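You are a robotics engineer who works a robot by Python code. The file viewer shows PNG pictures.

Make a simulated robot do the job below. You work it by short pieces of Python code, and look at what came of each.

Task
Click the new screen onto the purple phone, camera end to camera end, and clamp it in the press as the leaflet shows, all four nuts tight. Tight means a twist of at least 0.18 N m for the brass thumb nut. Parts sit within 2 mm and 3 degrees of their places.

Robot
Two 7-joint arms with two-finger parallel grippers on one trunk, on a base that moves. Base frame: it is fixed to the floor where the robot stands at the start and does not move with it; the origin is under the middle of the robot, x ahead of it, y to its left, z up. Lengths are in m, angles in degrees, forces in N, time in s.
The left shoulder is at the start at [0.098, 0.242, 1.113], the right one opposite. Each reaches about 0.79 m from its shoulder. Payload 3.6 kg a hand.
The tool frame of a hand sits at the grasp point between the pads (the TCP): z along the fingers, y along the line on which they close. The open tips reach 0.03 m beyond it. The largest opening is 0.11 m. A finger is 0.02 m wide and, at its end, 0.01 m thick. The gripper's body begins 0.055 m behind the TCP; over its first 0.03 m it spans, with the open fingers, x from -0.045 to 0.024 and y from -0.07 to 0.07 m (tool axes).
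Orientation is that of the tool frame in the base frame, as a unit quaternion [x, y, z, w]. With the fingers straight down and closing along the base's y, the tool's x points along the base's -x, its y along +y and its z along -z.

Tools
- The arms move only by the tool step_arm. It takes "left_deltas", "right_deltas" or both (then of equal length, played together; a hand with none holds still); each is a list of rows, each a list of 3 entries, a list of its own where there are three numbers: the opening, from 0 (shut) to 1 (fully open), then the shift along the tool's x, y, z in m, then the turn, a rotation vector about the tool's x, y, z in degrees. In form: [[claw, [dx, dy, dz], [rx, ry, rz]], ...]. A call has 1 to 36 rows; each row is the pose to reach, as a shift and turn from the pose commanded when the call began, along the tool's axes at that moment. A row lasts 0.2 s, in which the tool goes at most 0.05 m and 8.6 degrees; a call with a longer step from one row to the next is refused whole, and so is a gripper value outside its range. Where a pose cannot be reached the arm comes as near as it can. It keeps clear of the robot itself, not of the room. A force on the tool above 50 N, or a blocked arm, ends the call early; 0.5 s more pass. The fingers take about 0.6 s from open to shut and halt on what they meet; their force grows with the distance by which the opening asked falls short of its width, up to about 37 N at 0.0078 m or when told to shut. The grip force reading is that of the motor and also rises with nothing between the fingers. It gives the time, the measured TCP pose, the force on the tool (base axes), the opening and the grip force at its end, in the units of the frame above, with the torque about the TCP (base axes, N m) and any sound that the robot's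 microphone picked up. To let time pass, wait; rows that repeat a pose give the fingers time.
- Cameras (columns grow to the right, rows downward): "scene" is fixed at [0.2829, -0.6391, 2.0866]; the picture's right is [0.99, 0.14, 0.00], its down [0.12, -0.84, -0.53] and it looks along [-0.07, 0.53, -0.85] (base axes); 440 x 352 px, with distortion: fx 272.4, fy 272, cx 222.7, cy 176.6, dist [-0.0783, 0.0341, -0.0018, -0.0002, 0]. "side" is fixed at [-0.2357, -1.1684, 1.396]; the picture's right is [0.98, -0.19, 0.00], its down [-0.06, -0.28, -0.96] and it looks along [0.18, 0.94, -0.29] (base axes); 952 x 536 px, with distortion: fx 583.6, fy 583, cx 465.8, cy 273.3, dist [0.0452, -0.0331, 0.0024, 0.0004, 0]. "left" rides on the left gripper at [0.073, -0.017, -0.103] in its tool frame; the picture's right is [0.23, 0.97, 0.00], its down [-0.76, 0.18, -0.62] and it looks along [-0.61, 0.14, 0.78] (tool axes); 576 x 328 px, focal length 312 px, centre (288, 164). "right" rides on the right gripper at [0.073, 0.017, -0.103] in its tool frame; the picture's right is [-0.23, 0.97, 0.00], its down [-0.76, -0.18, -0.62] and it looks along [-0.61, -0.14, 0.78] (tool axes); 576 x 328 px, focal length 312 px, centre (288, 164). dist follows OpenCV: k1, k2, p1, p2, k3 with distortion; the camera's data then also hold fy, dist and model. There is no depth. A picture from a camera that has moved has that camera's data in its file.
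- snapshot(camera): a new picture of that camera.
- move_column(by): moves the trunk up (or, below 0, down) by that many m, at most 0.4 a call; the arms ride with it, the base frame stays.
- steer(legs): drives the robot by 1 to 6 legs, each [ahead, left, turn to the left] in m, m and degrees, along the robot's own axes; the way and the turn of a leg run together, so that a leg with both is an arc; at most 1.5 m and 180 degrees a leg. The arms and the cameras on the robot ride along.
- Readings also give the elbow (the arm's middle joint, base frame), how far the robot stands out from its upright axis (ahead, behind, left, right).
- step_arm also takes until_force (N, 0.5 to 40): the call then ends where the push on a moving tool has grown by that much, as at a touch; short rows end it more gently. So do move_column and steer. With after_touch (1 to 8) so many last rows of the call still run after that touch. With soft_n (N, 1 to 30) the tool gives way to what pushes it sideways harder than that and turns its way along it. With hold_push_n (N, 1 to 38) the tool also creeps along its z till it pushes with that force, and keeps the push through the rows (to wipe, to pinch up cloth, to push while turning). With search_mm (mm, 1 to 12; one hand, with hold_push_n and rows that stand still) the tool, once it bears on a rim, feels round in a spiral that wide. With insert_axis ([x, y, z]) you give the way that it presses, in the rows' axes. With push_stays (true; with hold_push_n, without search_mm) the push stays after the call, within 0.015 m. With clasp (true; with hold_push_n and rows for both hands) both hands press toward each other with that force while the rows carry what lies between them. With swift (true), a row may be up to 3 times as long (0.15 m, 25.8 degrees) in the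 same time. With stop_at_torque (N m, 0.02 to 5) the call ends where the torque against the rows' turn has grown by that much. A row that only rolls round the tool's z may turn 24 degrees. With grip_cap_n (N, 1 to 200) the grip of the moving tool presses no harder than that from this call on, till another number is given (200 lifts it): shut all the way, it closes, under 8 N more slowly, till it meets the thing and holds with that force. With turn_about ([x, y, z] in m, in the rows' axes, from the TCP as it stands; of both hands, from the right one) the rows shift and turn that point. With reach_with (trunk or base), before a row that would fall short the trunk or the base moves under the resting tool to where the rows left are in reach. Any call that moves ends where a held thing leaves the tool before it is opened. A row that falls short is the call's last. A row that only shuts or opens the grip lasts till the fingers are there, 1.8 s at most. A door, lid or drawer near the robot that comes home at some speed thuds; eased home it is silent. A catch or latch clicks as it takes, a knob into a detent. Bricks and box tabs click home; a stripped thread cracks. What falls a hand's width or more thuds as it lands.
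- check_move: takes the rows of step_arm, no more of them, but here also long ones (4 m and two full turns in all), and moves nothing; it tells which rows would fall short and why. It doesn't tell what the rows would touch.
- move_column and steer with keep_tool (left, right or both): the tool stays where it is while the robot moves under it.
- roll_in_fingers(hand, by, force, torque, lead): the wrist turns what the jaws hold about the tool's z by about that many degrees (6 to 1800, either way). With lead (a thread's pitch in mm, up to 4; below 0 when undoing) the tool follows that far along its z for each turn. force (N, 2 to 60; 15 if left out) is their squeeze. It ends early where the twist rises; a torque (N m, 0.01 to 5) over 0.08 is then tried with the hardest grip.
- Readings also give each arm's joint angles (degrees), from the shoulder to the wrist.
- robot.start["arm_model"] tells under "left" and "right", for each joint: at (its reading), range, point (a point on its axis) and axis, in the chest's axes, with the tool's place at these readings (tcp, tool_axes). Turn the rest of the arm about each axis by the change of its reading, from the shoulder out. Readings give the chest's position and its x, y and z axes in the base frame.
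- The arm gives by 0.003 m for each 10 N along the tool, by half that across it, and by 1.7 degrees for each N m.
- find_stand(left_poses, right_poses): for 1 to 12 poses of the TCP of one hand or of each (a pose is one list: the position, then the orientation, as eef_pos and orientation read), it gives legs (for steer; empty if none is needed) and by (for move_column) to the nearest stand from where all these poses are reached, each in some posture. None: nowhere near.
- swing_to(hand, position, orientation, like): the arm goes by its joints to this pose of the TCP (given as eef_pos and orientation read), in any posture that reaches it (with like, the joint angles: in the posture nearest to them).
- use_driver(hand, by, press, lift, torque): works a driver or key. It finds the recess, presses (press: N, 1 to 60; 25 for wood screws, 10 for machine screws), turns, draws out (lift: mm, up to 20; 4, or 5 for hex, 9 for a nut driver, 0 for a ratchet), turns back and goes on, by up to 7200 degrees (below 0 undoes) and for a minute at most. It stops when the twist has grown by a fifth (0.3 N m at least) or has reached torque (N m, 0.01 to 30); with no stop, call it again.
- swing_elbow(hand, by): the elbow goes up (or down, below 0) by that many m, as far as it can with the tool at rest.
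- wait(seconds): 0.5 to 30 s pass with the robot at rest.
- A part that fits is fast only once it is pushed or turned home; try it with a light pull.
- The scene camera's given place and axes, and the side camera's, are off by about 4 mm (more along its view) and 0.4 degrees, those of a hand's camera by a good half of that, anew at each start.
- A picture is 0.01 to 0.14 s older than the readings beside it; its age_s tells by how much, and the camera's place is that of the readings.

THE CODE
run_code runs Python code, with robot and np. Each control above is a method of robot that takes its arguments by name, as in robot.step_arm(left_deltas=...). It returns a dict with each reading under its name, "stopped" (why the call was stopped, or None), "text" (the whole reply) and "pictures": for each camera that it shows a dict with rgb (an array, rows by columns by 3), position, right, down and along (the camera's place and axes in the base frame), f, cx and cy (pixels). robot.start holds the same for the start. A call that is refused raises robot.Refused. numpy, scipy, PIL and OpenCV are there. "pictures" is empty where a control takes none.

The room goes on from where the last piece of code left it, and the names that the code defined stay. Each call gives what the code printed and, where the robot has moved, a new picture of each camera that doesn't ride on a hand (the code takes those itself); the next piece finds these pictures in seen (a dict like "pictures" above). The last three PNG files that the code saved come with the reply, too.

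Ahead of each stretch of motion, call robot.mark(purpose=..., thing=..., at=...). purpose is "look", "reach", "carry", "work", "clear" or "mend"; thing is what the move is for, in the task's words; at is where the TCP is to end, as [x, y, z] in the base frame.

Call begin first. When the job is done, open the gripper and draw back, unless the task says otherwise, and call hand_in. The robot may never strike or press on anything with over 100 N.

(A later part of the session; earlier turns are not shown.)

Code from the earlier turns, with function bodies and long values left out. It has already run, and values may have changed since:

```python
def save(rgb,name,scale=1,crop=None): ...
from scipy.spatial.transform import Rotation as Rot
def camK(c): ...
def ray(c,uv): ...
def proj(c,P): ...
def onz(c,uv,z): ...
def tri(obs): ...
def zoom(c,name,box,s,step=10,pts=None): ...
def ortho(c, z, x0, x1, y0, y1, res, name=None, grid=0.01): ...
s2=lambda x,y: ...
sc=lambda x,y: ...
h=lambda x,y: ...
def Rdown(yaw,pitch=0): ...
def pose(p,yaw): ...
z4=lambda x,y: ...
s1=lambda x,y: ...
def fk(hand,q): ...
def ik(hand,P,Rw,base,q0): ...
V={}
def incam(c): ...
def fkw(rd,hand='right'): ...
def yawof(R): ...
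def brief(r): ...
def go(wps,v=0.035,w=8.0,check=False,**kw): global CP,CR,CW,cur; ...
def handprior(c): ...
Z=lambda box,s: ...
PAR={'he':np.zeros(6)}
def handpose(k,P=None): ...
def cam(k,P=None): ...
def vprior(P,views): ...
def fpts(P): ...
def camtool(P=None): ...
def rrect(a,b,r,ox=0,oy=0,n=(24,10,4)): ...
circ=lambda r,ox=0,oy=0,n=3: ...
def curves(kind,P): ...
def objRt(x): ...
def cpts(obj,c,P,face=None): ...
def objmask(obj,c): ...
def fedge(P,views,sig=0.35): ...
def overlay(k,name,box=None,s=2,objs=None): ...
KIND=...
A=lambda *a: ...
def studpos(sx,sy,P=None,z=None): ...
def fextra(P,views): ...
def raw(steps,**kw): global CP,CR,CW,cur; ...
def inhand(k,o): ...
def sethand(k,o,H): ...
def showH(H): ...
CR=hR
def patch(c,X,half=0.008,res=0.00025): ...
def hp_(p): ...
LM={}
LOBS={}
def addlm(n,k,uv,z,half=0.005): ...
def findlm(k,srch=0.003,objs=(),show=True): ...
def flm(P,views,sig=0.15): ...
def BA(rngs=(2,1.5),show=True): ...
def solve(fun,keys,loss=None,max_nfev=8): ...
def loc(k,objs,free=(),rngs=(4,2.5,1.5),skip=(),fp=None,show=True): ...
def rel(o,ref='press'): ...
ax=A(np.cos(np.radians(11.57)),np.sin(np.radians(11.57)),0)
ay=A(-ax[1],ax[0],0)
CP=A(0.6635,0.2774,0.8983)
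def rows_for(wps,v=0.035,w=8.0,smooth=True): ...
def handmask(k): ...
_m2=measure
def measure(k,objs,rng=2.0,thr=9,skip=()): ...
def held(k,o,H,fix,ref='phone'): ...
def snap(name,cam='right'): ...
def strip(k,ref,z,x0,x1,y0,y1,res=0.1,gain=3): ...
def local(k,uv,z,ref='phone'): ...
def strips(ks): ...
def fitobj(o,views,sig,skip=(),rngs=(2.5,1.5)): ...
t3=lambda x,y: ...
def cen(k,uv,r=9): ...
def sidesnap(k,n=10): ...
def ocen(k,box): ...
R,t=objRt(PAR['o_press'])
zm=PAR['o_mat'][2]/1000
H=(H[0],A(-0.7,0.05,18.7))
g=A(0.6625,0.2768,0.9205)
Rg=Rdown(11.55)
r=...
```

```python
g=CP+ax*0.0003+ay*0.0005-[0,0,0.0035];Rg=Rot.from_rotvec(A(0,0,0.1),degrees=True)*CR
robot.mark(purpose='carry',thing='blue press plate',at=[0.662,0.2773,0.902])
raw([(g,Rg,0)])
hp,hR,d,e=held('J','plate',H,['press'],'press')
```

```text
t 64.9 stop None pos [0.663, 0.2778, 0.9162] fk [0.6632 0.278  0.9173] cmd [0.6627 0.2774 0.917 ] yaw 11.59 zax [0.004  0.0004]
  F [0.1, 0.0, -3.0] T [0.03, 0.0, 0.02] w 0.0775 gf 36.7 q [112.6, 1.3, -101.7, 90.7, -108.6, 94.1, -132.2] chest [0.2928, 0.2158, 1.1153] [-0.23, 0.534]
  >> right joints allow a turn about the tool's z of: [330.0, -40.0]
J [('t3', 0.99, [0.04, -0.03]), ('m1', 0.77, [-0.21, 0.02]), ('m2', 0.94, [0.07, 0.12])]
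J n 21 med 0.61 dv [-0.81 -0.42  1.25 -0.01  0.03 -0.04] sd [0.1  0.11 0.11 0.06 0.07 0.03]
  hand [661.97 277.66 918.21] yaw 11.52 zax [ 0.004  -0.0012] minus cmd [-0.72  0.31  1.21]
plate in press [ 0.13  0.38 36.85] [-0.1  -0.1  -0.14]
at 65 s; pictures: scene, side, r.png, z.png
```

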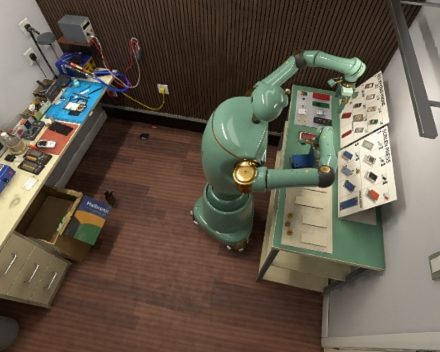

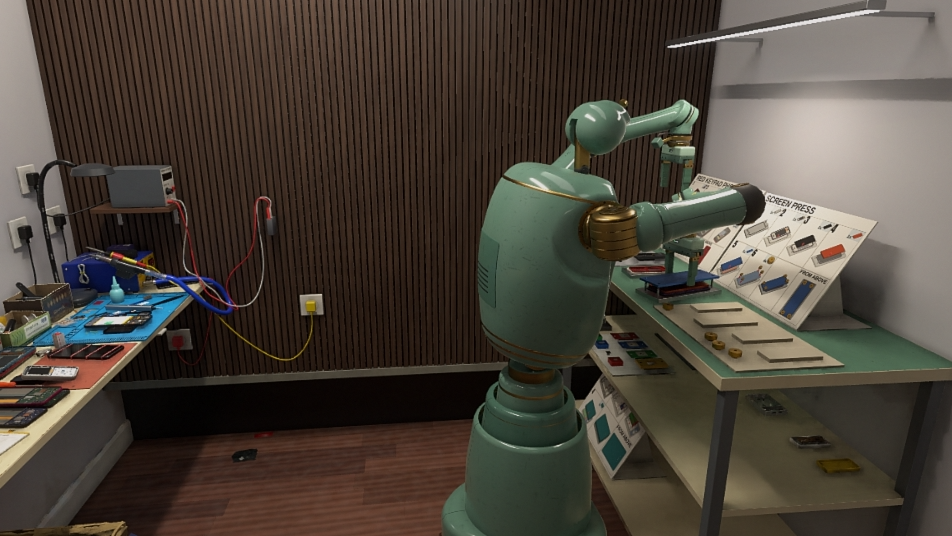

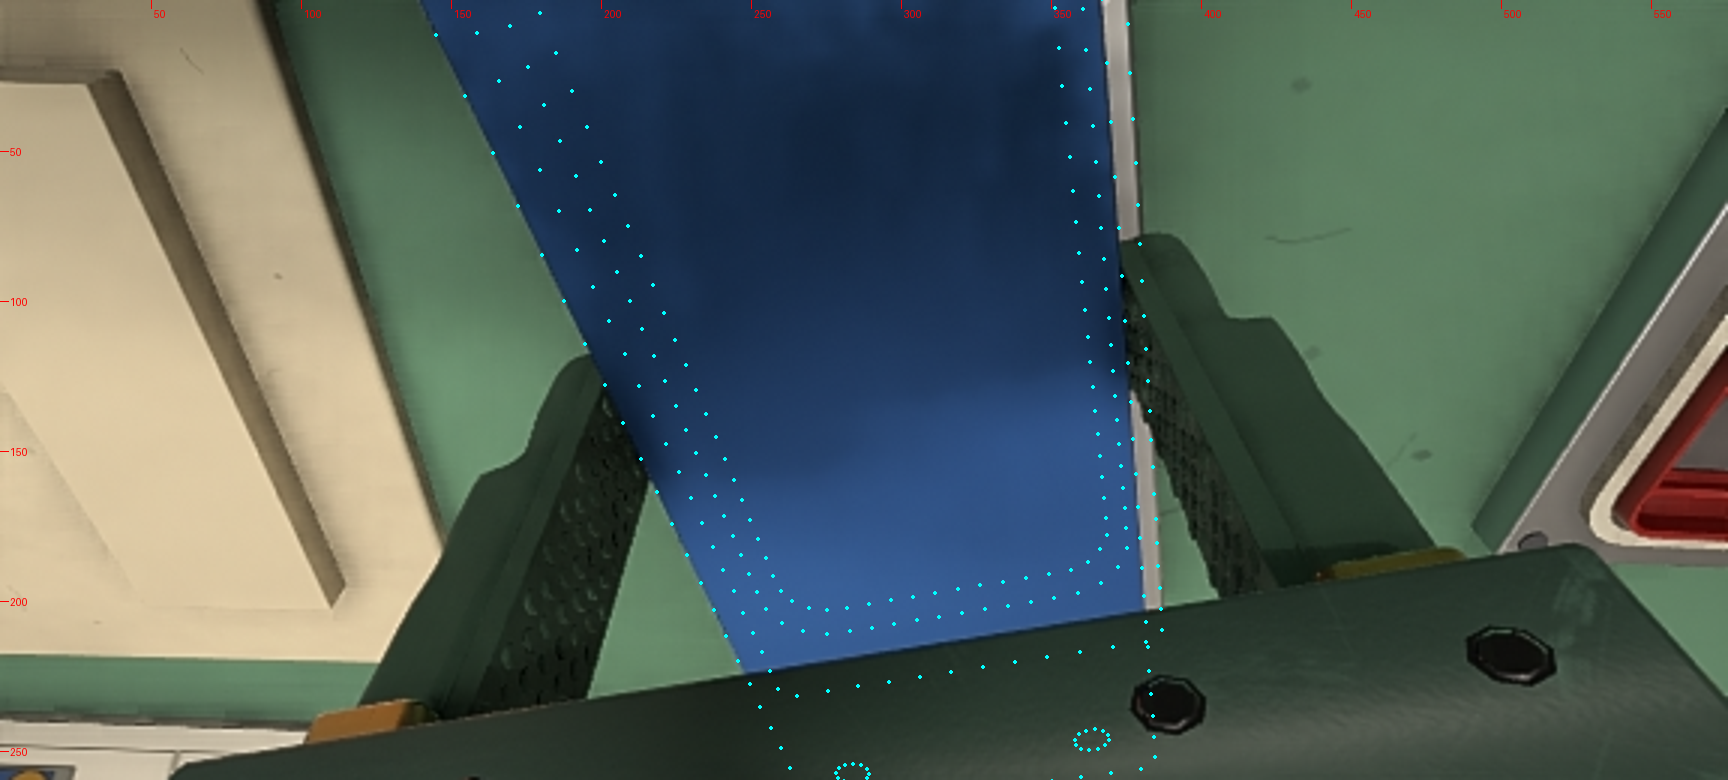

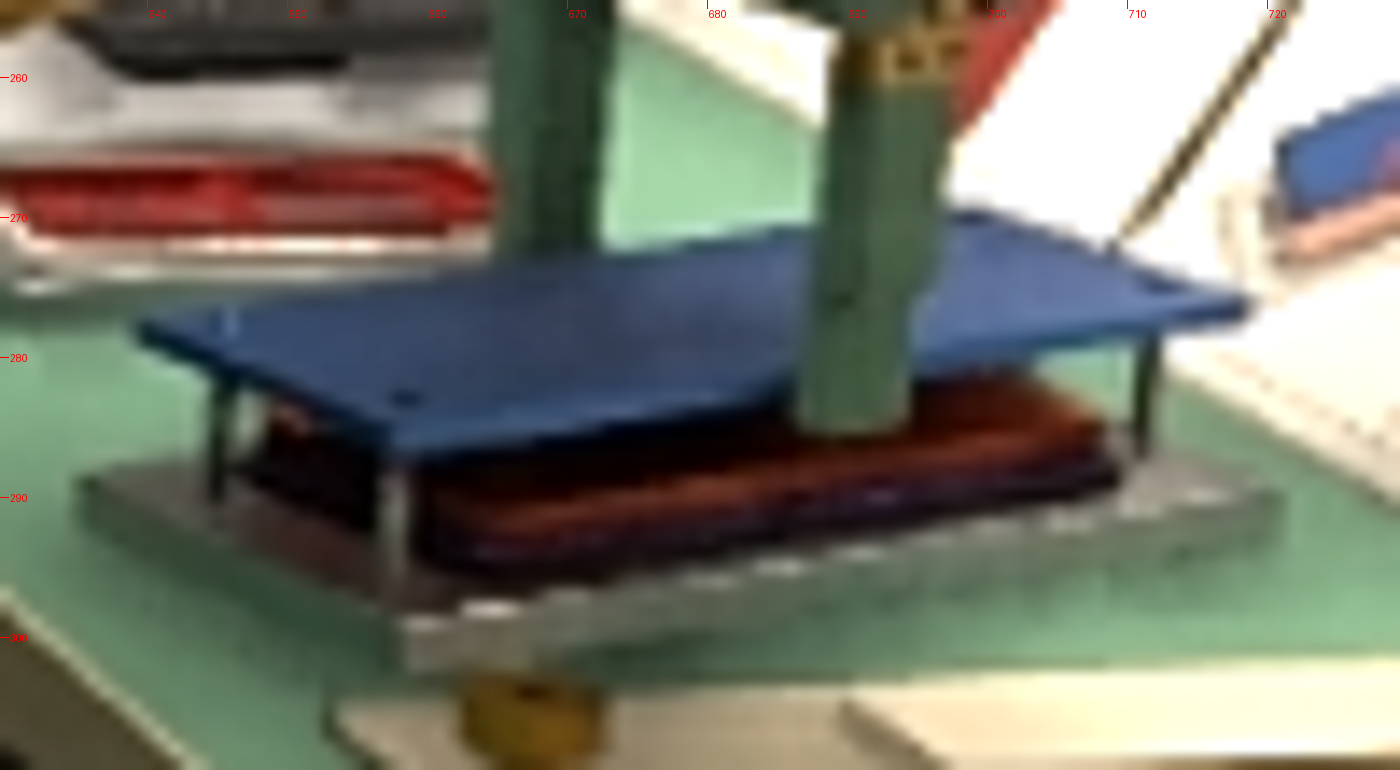

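```python
p=CP-ay*0.0003-ax*0.0001
robot.mark(purpose='carry',thing='blue press plate',at=[0.662,0.2773,0.902])
zs=list(np.arange(0.916,0.897,-0.00125))
r=raw([(A(p[0],p[1],z),CR,0) for z in zs],until_force=4)
hp,hR,d,e=held('K','plate',H,['press'],'press')
```

```text
STOPPED: commanded pose needs resync
t 68.4 stop stopped in row 15 (right hand): the force on the tool changed by as much as was asked; the commanded pose now lies on the row's line, as far along as the tool got pos [0.6606, 0.2756, 0.9023] fk [0.6617 0.2775 0.9026] cmd [0.6627 0.277  0.8973] yaw 11.59 zax [0. 0.]
  F [1.4, 0.0, -1.0] T [0.0, 0.12, -0.02] w 0.0775 gf 36.3 q [111.0, 1.3, -102.6, 90.9, -109.4, 92.6, -131.2] chest [0.2926, 0.2157, 1.1153] [-0.229, 0.534]
  >> right joints allow a turn about the tool's z of: [330.0, -40.0]
  >> stopped in row 15 (right hand): the force on the tool changed by as much as was asked; the commanded pose now lies on the row's line, as far along as the tool got
K [('t3', 0.97, [0.01, 0.06]), ('m1', 0.93, [-0.12, 0.07]), ('m2', 0.9, [0.1, 0.03])]
K n 18 med 0.79 dv [ 0.46 -0.17  0.21 -0.04  0.01 -0.1 ] sd [0.08 0.1  0.09 0.06 0.07 0.03]
  hand [661.29 276.68 902.38] yaw 11.46 zax [ 0.0017 -0.0004] minus cmd [-1.36 -0.36  5.13]
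plate in press [-0.77 -0.42 21.02] [-0.15  0.02 -0.07]
at 68 s; pictures: scene, side, r.png, z.png
```

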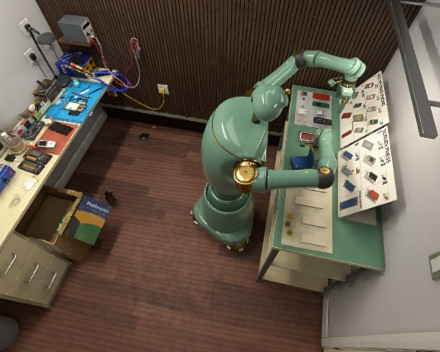

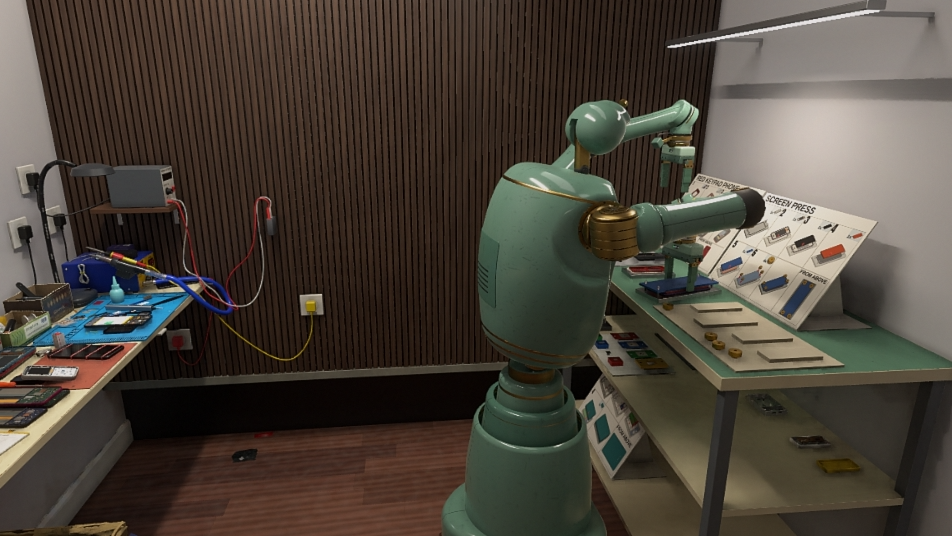

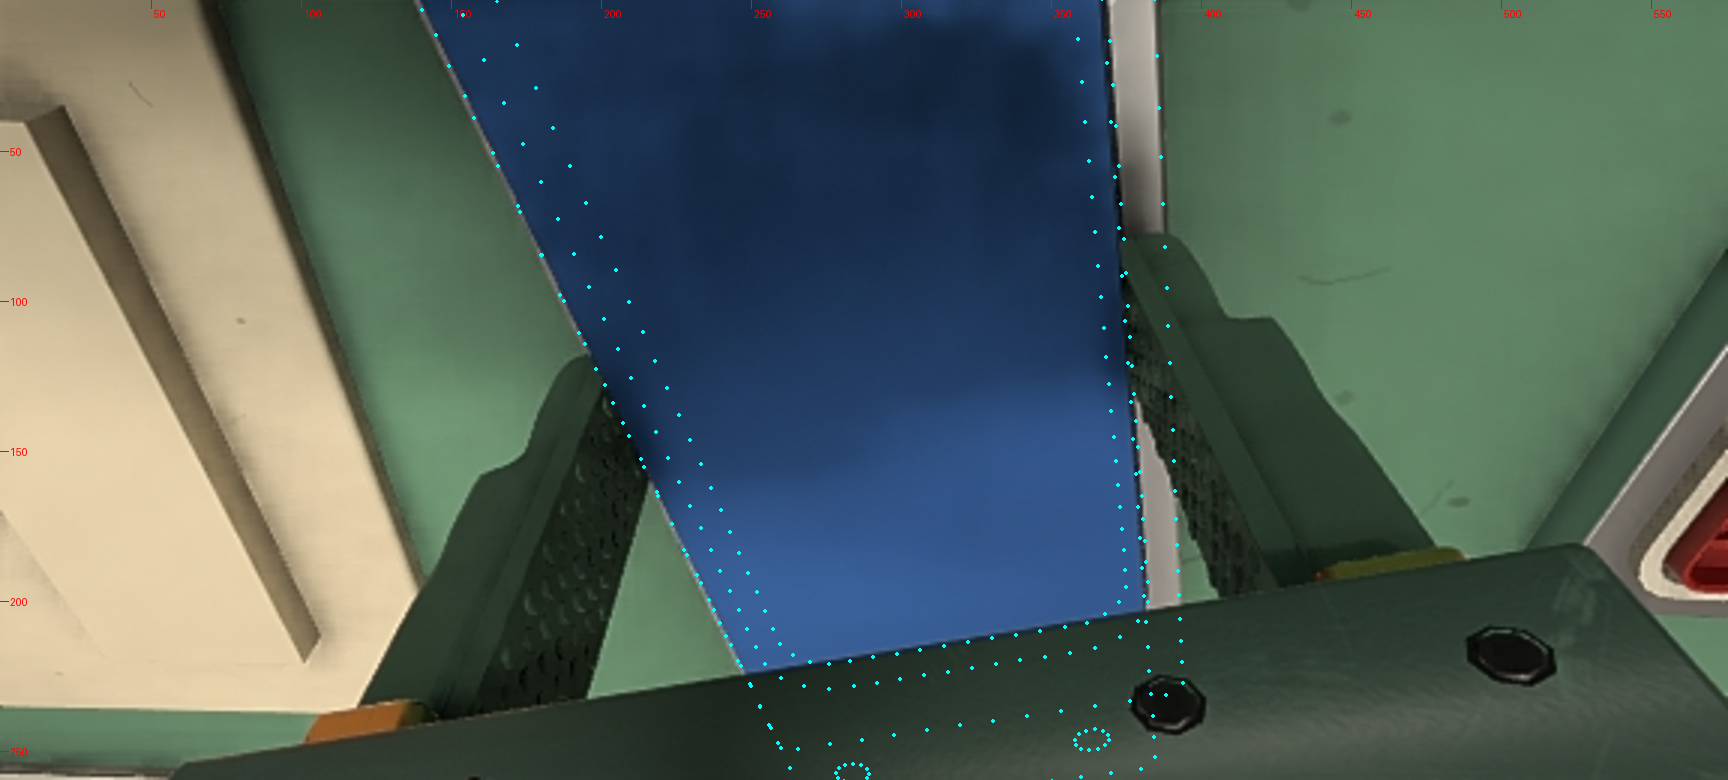

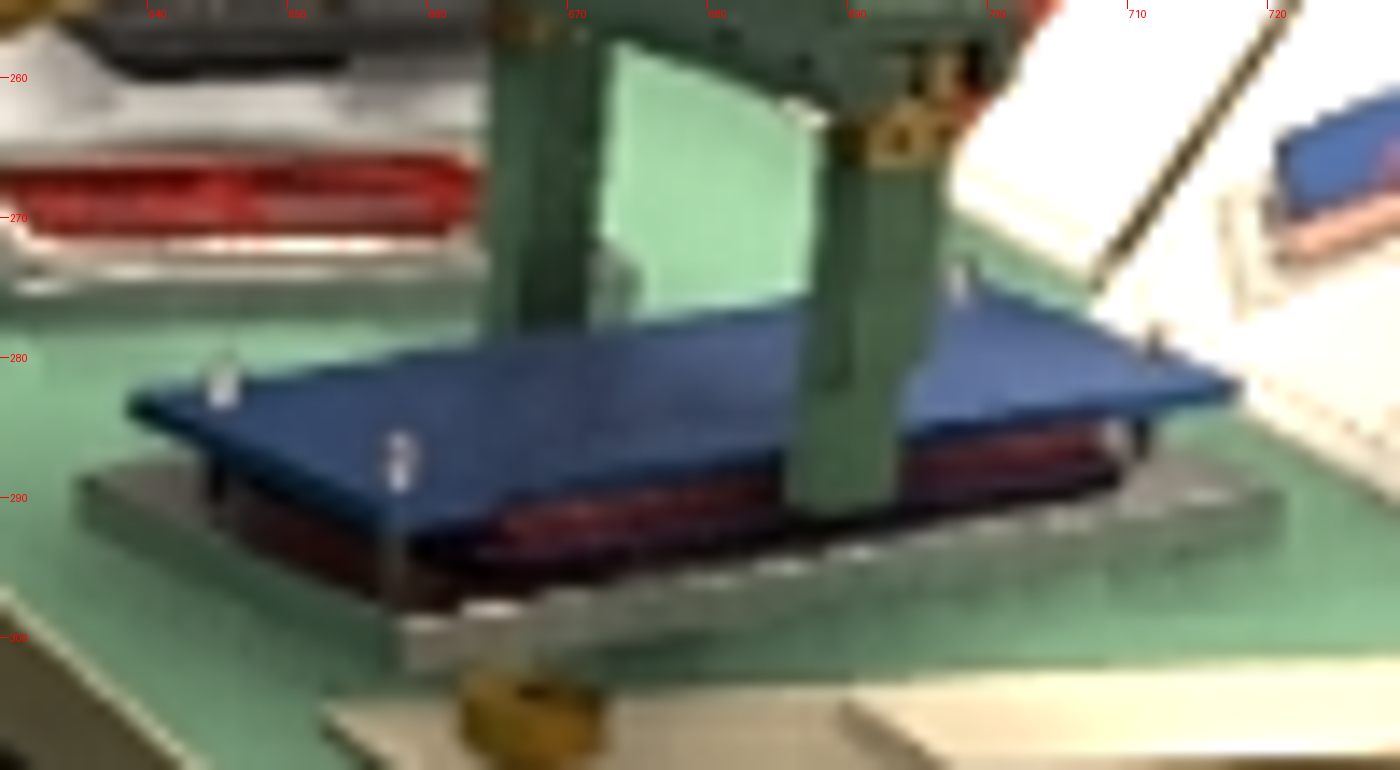

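```python
CP=A(0.6627,0.2770,0.9021)
robot.mark(purpose='clear',thing='blue press plate',at=[0.66,0.275,0.93])
raw([(CP.copy(),CR,0.82)])
n4=PAR['o_n4']/1000
g=A(n4[0]+0.0005,n4[1],0.915)
wp=[(CP+[0,0,0.022],CR,0.82),([0.63,0.225,0.942],Rdown(7),0.6),(g+[0.003,0.003,0.014],Rdown(0),0.38),(g,Rdown(0),0.38)]
t=robot.check_move(right_deltas=rows_for(wp))['text'];print(t)
robot.mark(purpose='reach',thing='brass thumb nut',at=[n4[0],n4[1],0.892])
go(wp,v=0.03)
c=snap('N1');PAR['o_plate']=PAR['o_plate'][:4].copy()
hp,hR=loc('N1',['mat','press','n4'],['plate'],skip=[('press','rimi'),('press','rimo')]+[('plate','h%d%d'%(a,b)) for a in(1,-1) for b in(1,-1)]);rel('plate');showH(inhand('N1','n4'));overlay('N1','r.png',(0,0,576,260),3)
zoom(V['N1'],'z.png',(380,0,576,130),8,10,proj(cam('N1'),[studpos(-1,-1),studpos(-1,1)]))
```

```text
t 68.9 stop None pos [0.6614, 0.2758, 0.9033] fk [0.6618 0.2778 0.9028] cmd [0.6627 0.277  0.9021] yaw 11.59 zax [0. 0.]
  F [0.4, -0.5, 0.7] T [0.02, -0.02, 0.04] w 0.0907 gf 0.0 q [111.0, 1.2, -102.6, 90.7, -109.3, 92.7, -131.5] chest [0.2925, 0.2157, 1.1154] [-0.229, 0.534]
  >> right_mean force: [0.58, 0.08, -0.39]
  >> right joints allow a turn about the tool's z of: [330.0, -40.0]
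every row is in reach
t 71.1 stop None pos [0.5546, 0.146, 0.9146] fk [0.5556 0.1468 0.9147] cmd [0.5572 0.1469 0.915 ] yaw -0.00 zax [0.006 0.   ]
  F [0.0, 0.5, 0.4] T [0.01, -0.01, -0.01] w 0.0419 gf 0.2 q [114.1, 25.2, -102.0, 132.1, -115.2, 93.3, -102.1] chest [0.2927, 0.2157, 1.1153] [-0.229, 0.534]
  >> right joints allow a turn about the tool's z of: [310.0, -70.0]
N1 []
N1 n 107 med 0.49 dv [ 0.26  0.15  0.73  0.03 -0.04  0.04] sd [0.11 0.08 0.19 0.06 0.07 0.03]
  hand [555.18 146.93 915.08] yaw -0.03 zax [ 0.0067 -0.0006] minus cmd [-2.04 -0.    0.08]
   o_plate [661.17 277.81 883.56  11.54] [1.47 0.97 2.45 0.15]
plate in press [-1.39  0.68 20.89] [-0.02  0.    0.  ]
in hand [-1.24  0.03 44.78] [0.03 0.39 0.03]
at 71 s; pictures: scene, side, r.png, z.png
```

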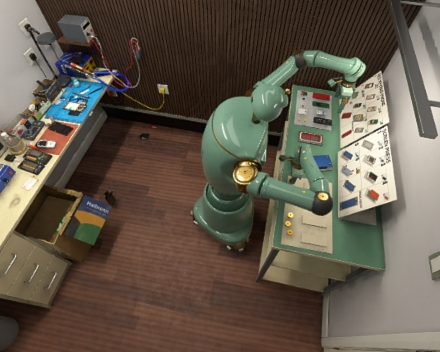

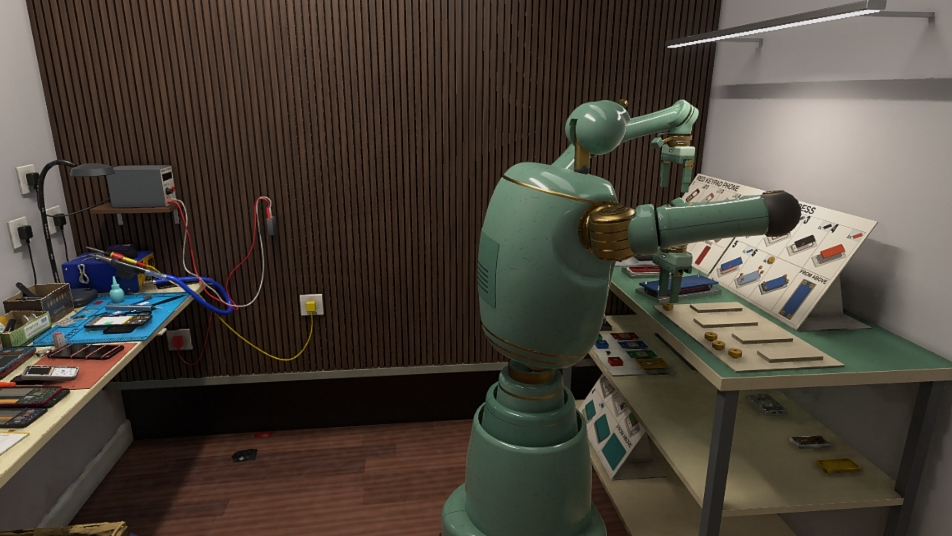

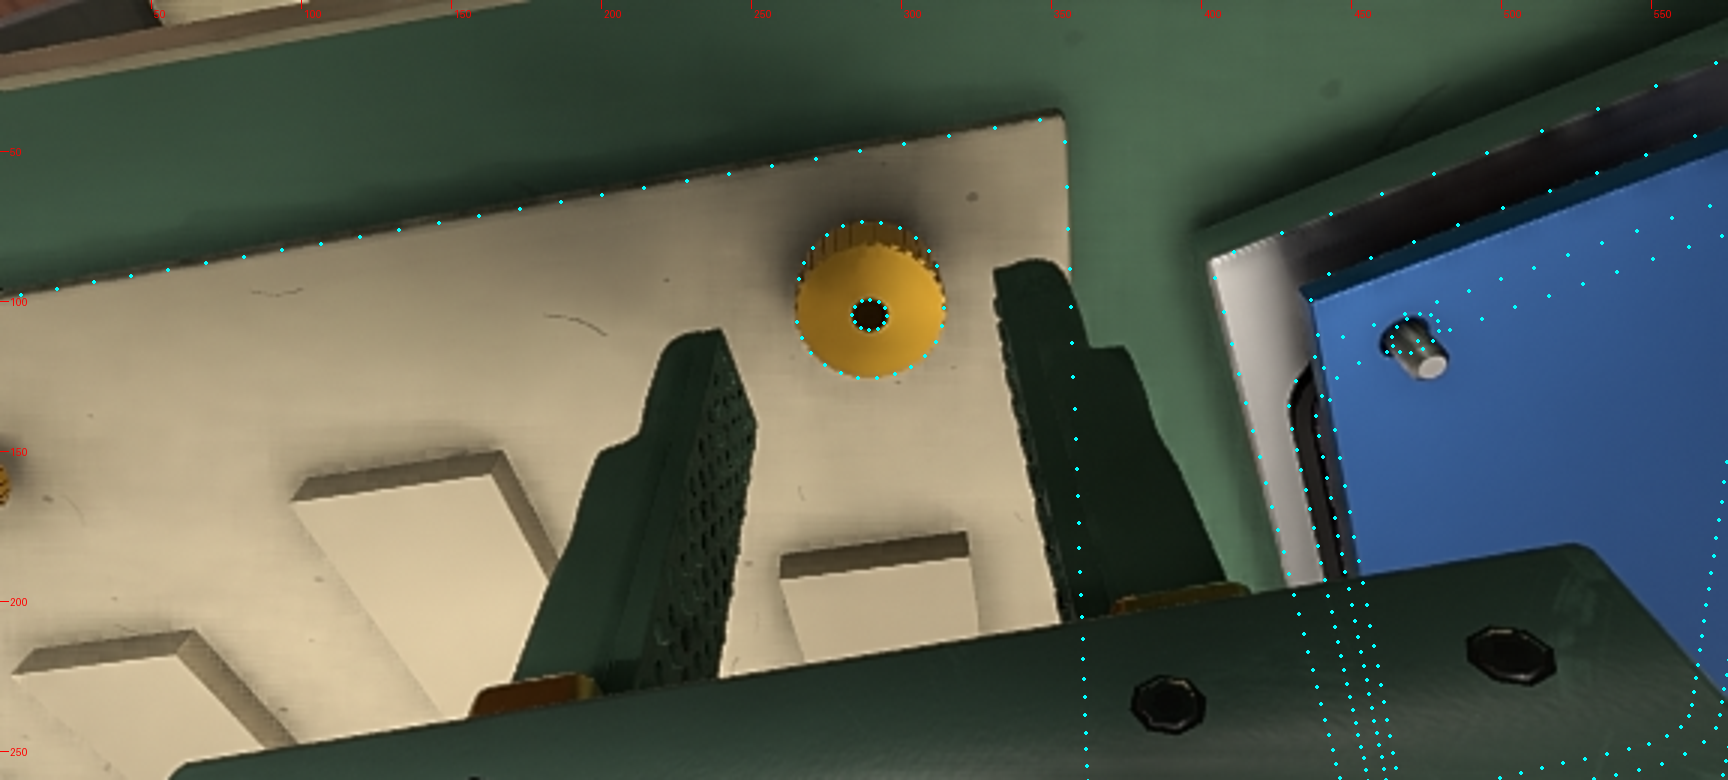

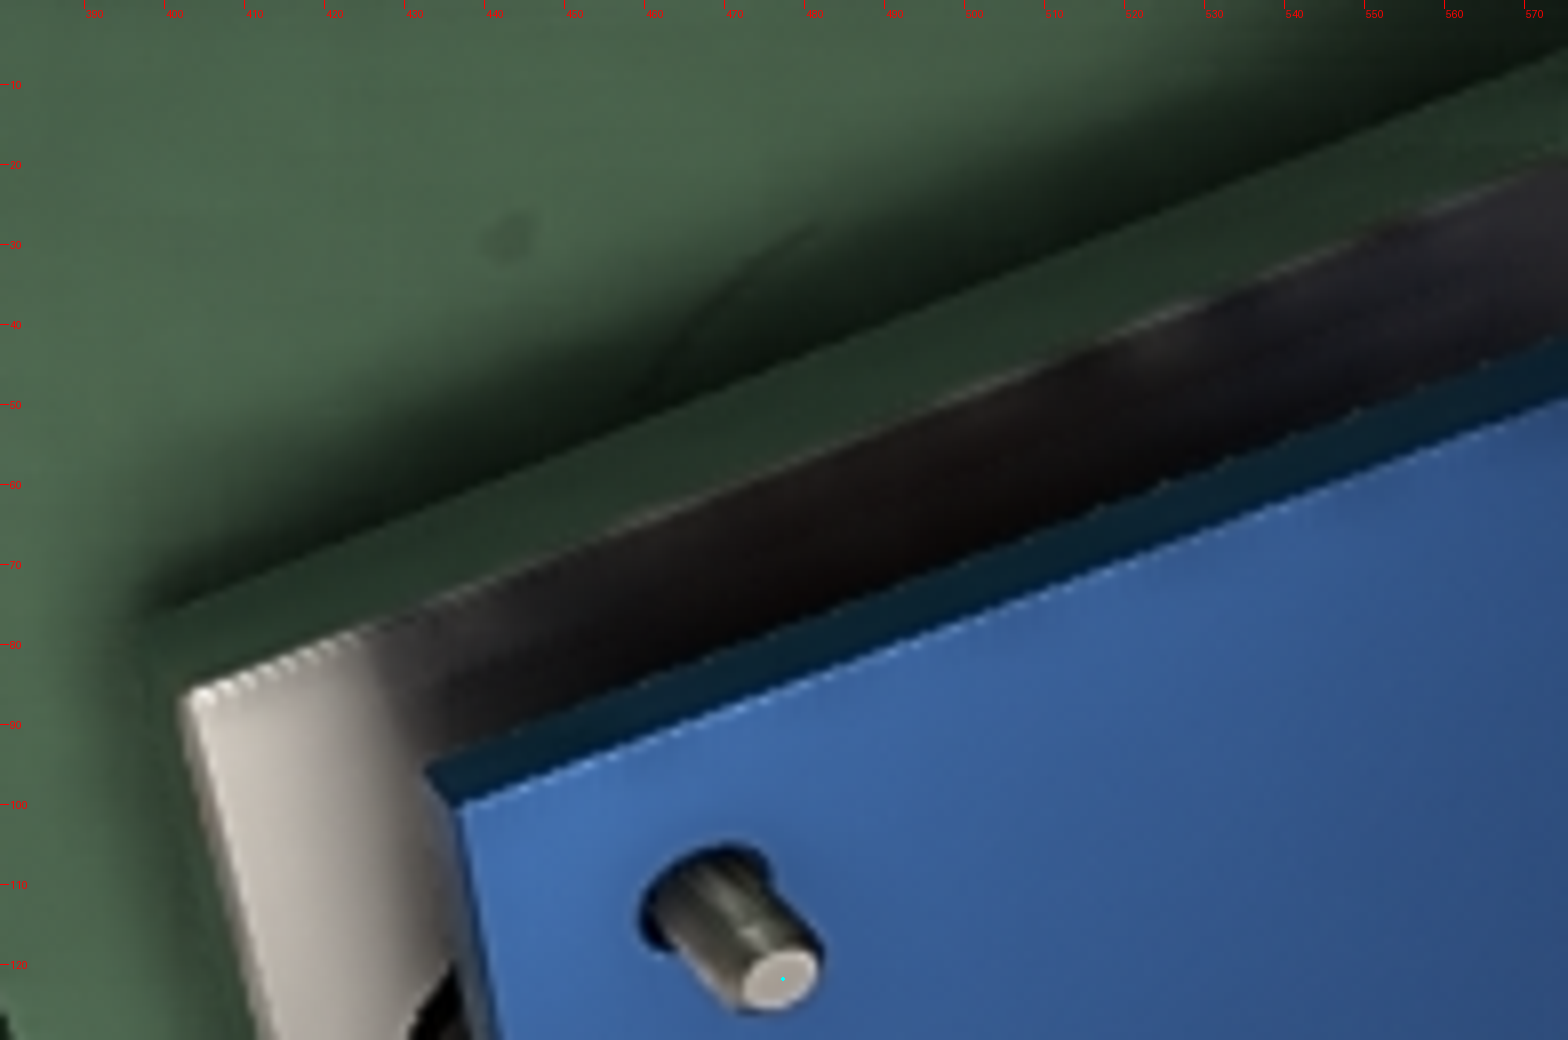

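```python
PAR['o_plate']=np.r_[objRt(PAR['o_press'])[0]@[-0.6,-0.3,20.9]+PAR['o_press'][:3],11.45]
g=CP+A(1.3,0,0)*1e-3;g[2]=0.8916
robot.mark(purpose='reach',thing='brass thumb nut',at=g.tolist())
go([(g,Rdown(0),0.33)],v=0.012)
def nutH(k,z=None,sz=0.3,r0_=None,show=True,rngs=(5,3,1.5)):
    """nut pose in the hand from the hole's and rim's edges"""
    c=V[k];handprior(c);PAR.setdefault('v_'+k,np.zeros(6));hp,hR=handpose(k)
    KIND['_n']='nut';x0=hp*1000+hR@A(*(r0_ if r0_ is not None else (0,0)),z)
    # hole: darkest blob near the guess
    PAR['o__n']=x0.copy()
    for rng in rngs:
        _m2(k,['_n'],rng)
        s,sd=solve(lambda P:np.r_[fedge(P,[k]),np.repeat((P['o__n'][2]-x0[2])/sz/10,100)],['o__n'])
    Hn=inhand(k,'_n')
    if show: print('nut in hand',np.round(Hn[1],2),'world',np.round(PAR['o__n'],2),len(s.fun)-100)
    return Hn
PSK=[('press','rimi'),('press','rimo')]+[('plate','h%d%d'%(a,b)) for a in(1,-1) for b in(1,-1)]
c=snap('N2');hp,hR=loc('N2',['mat','press','n4','plate'],skip=PSK);showH(inhand('N2','n4'));overlay('N2','r.png',(0,0,576,260),3)
Hn=nutH('N2',hp[2]*1000-870.3)
```

```text
t 71.9 stop None pos [0.5578, 0.1477, 0.8914] fk [0.5576 0.1473 0.8915] cmd [0.5585 0.1469 0.8916] yaw -0.11 zax [ 0.006 -0.002]
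  F [-0.1, 0.3, 0.1] T [0.01, -0.03, 0.01] w 0.036 gf 0.1 q [111.6, 24.6, -104.8, 131.3, -118.5, 91.3, -101.1] chest [0.2924, 0.2156, 1.1154] [-0.229, 0.534]
  >> right joints allow a turn about the tool's z of: [310.0, -80.0]
N2 []
N2 n 81 med 0.58 dv [ 0.13 -1.06 -0.66  0.48  0.02  0.11] sd [0.09 0.07 0.17 0.11 0.07 0.05]
  hand [557.64 146.41 890.66] yaw 0.07 zax [0.005  0.0065] minus cmd [-0.89 -0.52 -0.94]
in hand [ 1.02  0.39 20.35] [-0.07  0.29 -0.37]
nut in hand [ 0.99  0.41 20.25] world [556.75 146.95 870.4 ] 36
at 72 s; pictures: scene, side, r.png
```

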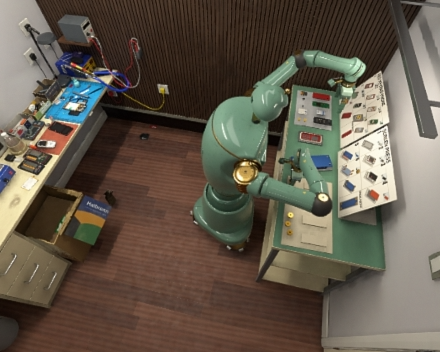

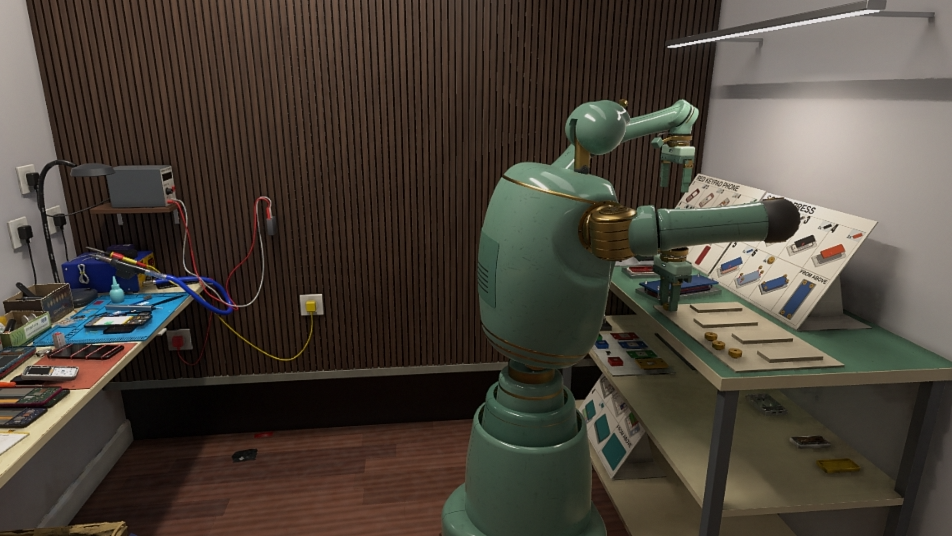

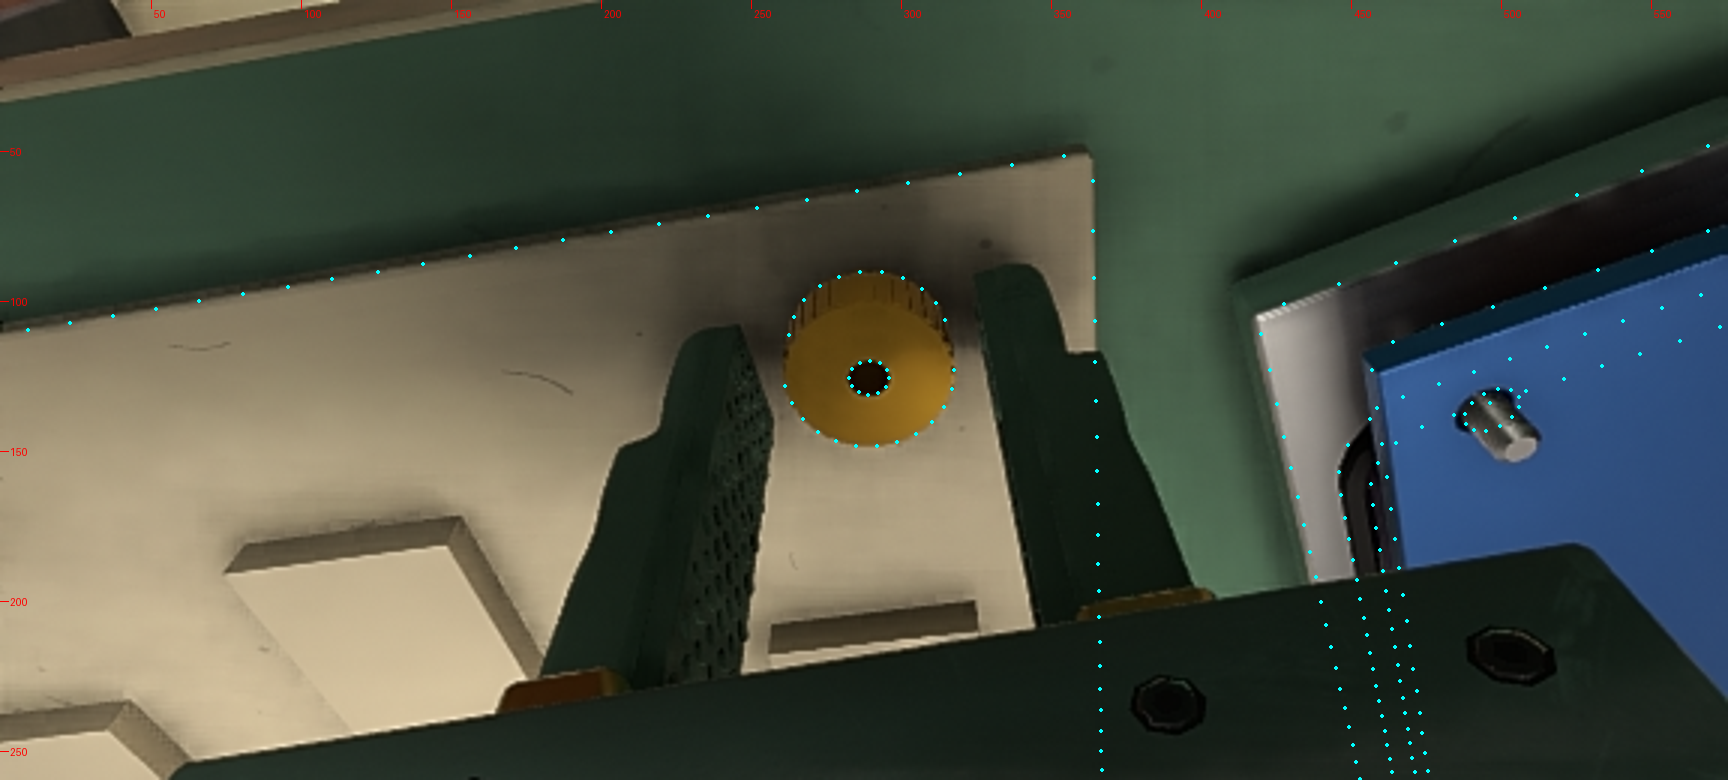

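```python
_curves=curves
def curves(kind,P):
    if kind=='ptop': g=P['g_plate'];return dict(outer=(*rrect(g[0],g[1],0,n=(40,16,0)),0,0))
    if kind=='studs':
        g=P['g_stud'];return {'h%d%d'%(a,b):(*circ(2.35,a*g[0],b*g[1]),g[2],g[2]) for a in(1,-1) for b in(1,-1)}
    return _curves(kind,P)
KIND.update(ptop='ptop');PAR['o_ptop']=PAR['o_plate'].copy()
SOBS={}
def fstud(P,k):
    return np.concatenate([np.zeros(0)]+[(proj(cam(k,P),studpos(*s_,P))-uv)/0.15 for s_,uv in SOBS.get(k,{}).items()])
def loc(k,objs,free=(),rngs=(4,2.5,1.5),skip=(),fp=None,show=True):
    c=V[k];handprior(c);PAR.setdefault('v_'+k,np.zeros(6))
    ks=['v_'+k]+['o_'+o for o in free];P0={q:PAR[q].copy() for q in ks[1:]}
    hard=lambda r:np.repeat(r/10,100)
    for rng in rngs:
        measure(k,list(objs)+list(free),rng,skip=skip);findlm(k,objs=list(free)+['plate'],show=show and rng==rngs[-1])
        s,sd=solve(lambda P:np.concatenate([fedge(P,[k]),flm(P,[k]),fstud(P,k),hard(P['v_'+k]/A(.6,.6,.6,.08,.08,.08))]+[hard((P[q]-P0[q])/(fp if fp is not None else 3)) for q in P0]),ks)
    hp,hR=handpose(k)
    if show:
        e=fedge(PAR,[k]);print(k,'n',len(e),'med %.2f'%np.median(np.abs(e)),'dv',np.round(PAR['v_'+k],2),'sd',np.round(sd['v_'+k],2))
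        print('  hand',np.round(hp*1000,2),'yaw %.2f'%yawof(Rot.from_matrix(hR)),'zax',hR[:2,2],'minus cmd',np.round((hp-c['cp'])*1000,2))
        for q in ks[1:]: print('  ',q,np.round(PAR[q],2),np.round(sd[q],2))
    return hp,Rot.from_matrix(hR)
SOBS['N1']={(-1,-1):(380+780/8-.5,978/8-.5)};SOBS['N2']={(-1,-1):t3(1519,448)}
for k in('N1','N2'): hp,hR=loc(k,['press','n4'],['ptop'],skip=PSK,fp=A(1,1,.3,.3));rel('ptop')
Hn=nutH('N2',hp[2]*1000-870.3);zn=Hn[1][2]
robot.mark(purpose='reach',thing='brass thumb nut',at=CP.tolist())
raw([(CP.copy(),CR,0.0)],grip_cap_n=20)
S=studpos(-1,-1);print(S)
g=A(S[0]+0.0008,S[1]-0.0003,0.9272)
robot.mark(purpose='carry',thing='brass thumb nut',at=[S[0],S[1],0.922])
r=go([(CP+[0,0,0.016],CR,0),([0.563,0.175,0.934],Rdown(4),0),(g+[0,-0.003,0.008],Rdown(11),0),(g,Rdown(11.5),0)],v=0.02)
if not r['stopped']:
    c=snap('N3');c['held']=('n4',Hn);hp,hR=loc('N3',['press','ptop'],skip=PSK);Hn=nutH('N3',zn);overlay('N3','r.png',(0,0,576,260),3,['press','ptop','_n'])
    print('nut bottom - stud',hp*1000+hR.apply(Hn[1]+[0,0,9.7])-S*1000,proj(cam('N3'),studpos(-1,1))*3+1.5)
```

```text
N1 []
N1 n 75 med 0.44 dv [ 0.22  0.18  0.85 -0.01 -0.01  0.26] sd [0.1  0.08 0.14 0.07 0.08 0.05]
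  hand [555.14 146.96 915.21] yaw 0.19 zax [ 0.0062 -0.0012] minus cmd [-2.08  0.02  0.21]
   o_ptop [661.06 276.64 883.49  11.61] [0.22 0.2  0.29 0.12]
ptop in press [-1.74 -0.44 20.83] [0.06 0.   0.  ]
N2 []
N2 n 64 med 0.79 dv [-0.44 -0.75  0.11 -0.06 -0.01  0.24] sd [0.08 0.05 0.11 0.07 0.08 0.05]
  hand [557.07 146.73 891.43] yaw 0.19 zax [ 0.0055 -0.0029] minus cmd [-1.46 -0.2  -0.17]
   o_ptop [661.11 276.65 883.5   11.61] [0.26 0.29 0.29 0.17]
ptop in press [-1.68 -0.45 20.83] [0.06 0.   0.  ]
nut in hand [ 0.72  0.35 20.72] world [556.46 147.02 870.71] 36
t 72.7 stop None pos [0.5578, 0.1478, 0.8914] fk [0.5578 0.1474 0.8911] cmd [0.5585 0.1469 0.8916] yaw -0.11 zax [ 0.006 -0.002]
  F [0.1, 0.0, 1.6] T [0.02, -0.05, 0.02] w 0.025 gf 17.5 q [111.5, 24.6, -104.8, 131.2, -118.5, 91.3, -101.1] chest [0.2924, 0.2156, 1.1154] [-0.229, 0.534]
  >> right_mean force: [0.07, -0.03, 0.94]
  >> right joints allow a turn about the tool's z of: [310.0, -80.0]
[0.575  0.233  0.8912]
t 74.8 stop None pos [0.5742, 0.234, 0.9278] fk [0.5735 0.2338 0.9281] cmd [0.5758 0.2327 0.9272] yaw 11.59 zax [ 0.0006 -0.006 ]
  F [0.2, -0.6, -0.7] T [0.04, -0.03, -0.01] w 0.025 gf 17.6 q [114.3, 9.0, -99.2, 115.3, -110.9, 94.4, -115.2] chest [0.2906, 0.2151, 1.1168] [-0.229, 0.534]
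  >> right joints allow a turn about the tool's z of: [320.0, -60.0]
N3 [('t1', 1.0, [-0.2, -0.04]), ('t2', 0.97, [-0.13, 0.01]), ('t3', 0.98, [-0.05, 0.05]), ('m1', 0.85, [-0.05, -0.02]), ('m3', 0.9, [0.3, 0.04]), ('m5', 0.76, [-0.07, 0.1]), ('m7', 0.84, [-0.6, 2.81])]
N3 n 80 med 0.85 dv [ 1.12 -0.71 -0.19  0.02 -0.22 -0.02] sd [0.06 0.06 0.08 0.03 0.05 0.02]
  hand [574.48 233.51 927.56] yaw 11.56 zax [ 0.0047 -0.0051] minus cmd [-1.31  0.8   0.36]
nut in hand [ 0.5   0.03 20.58] world [574.08 233.33 906.98] 25
nut bottom - stud [-0.8579  0.269   6.0763] [1183.7925  268.8221]
at 75 s; pictures: scene, side, r.png
```

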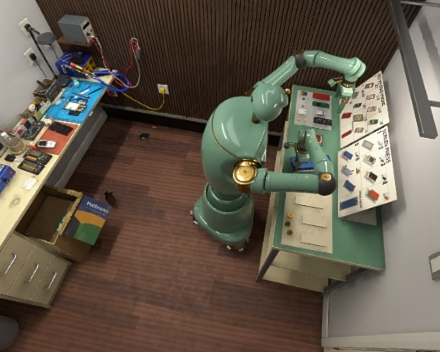

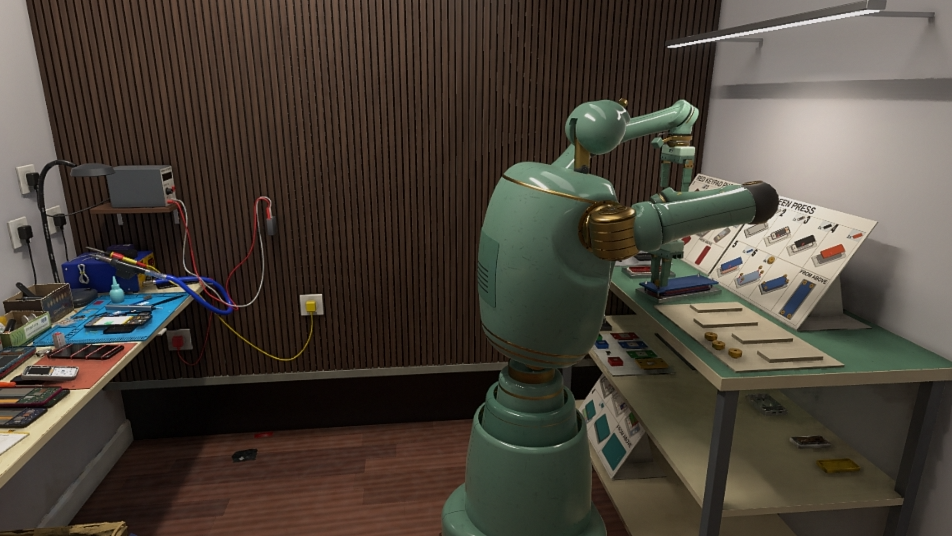

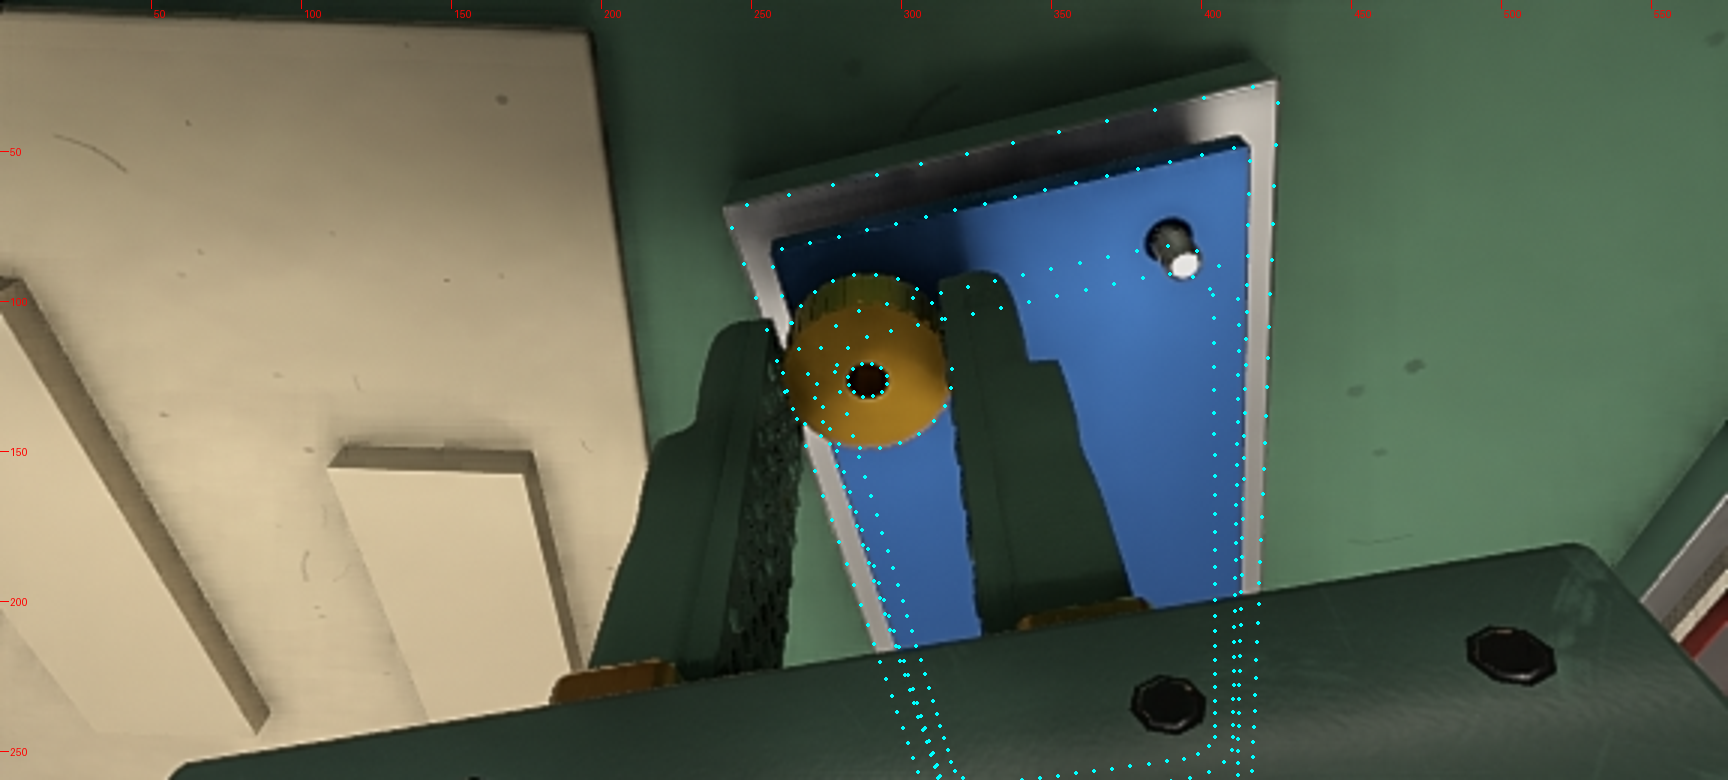

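```python
for n_ in('m7','m6','m4'):
    LM.pop(n_)
    for k in LOBS: LOBS[k].pop(n_,None)
LMall=dict(LM);LM={}
for k in('N1','N2','N3'): LOBS[k]={}
SOBS['N3']={(-1,1):t3(1184,265)}
So=dict(SOBS);SOBS={}
for k in('N1','N2','N3'):
    hp,hR=loc(k,['ptop'],rngs=(2.5,1.5))
    for s_,uv in So[k].items(): print('   stud',s_,local(k,uv,7.7,'ptop'))
Hn=nutH('N3',21.0)
R,t=objRt(PAR['o_ptop']);print('nut',R.T@(hp*1000+hR.apply(Hn[1]+[0,0,9.7])-t))
```

```text
N1 []
N1 n 23 med 0.22 dv [ 0.23  0.48  0.33  0.01 -0.02  0.06] sd [0.33 0.21 0.49 0.08 0.08 0.07]
  hand [555.15 147.26 914.69] yaw -0.01 zax [ 0.0064 -0.0009] minus cmd [-2.07  0.33 -0.31]
   stud (-1, -1) [-93.6852 -25.3767   7.7   ]
N2 []
N2 n 15 med 0.14 dv [-0.37 -0.43 -0.48 -0.02 -0.01  0.04] sd [0.35 0.23 0.46 0.08 0.08 0.07]
  hand [557.13 147.05 890.84] yaw -0.01 zax [ 0.0055 -0.0021] minus cmd [-1.39  0.11 -0.76]
   stud (-1, -1) [-93.7192 -25.5179   7.7   ]
N3 []
N3 n 42 med 0.27 dv [ 1.18 -0.79 -0.28 -0.02 -0.01  0.08] sd [0.09 0.09 0.16 0.08 0.08 0.05]
  hand [574.53 233.43 927.46] yaw 11.66 zax [ 0.0011 -0.0058] minus cmd [-1.25  0.72  0.26]
   stud (-1, 1) [-93.9932  26.4402   7.7   ]
nut in hand [ 0.39  0.   20.8 ] world [574.17 233.24 906.66] 25
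nut [-93.901  -25.0833  13.4688]
at 75 s; pictures: none, as the robot has not moved
```

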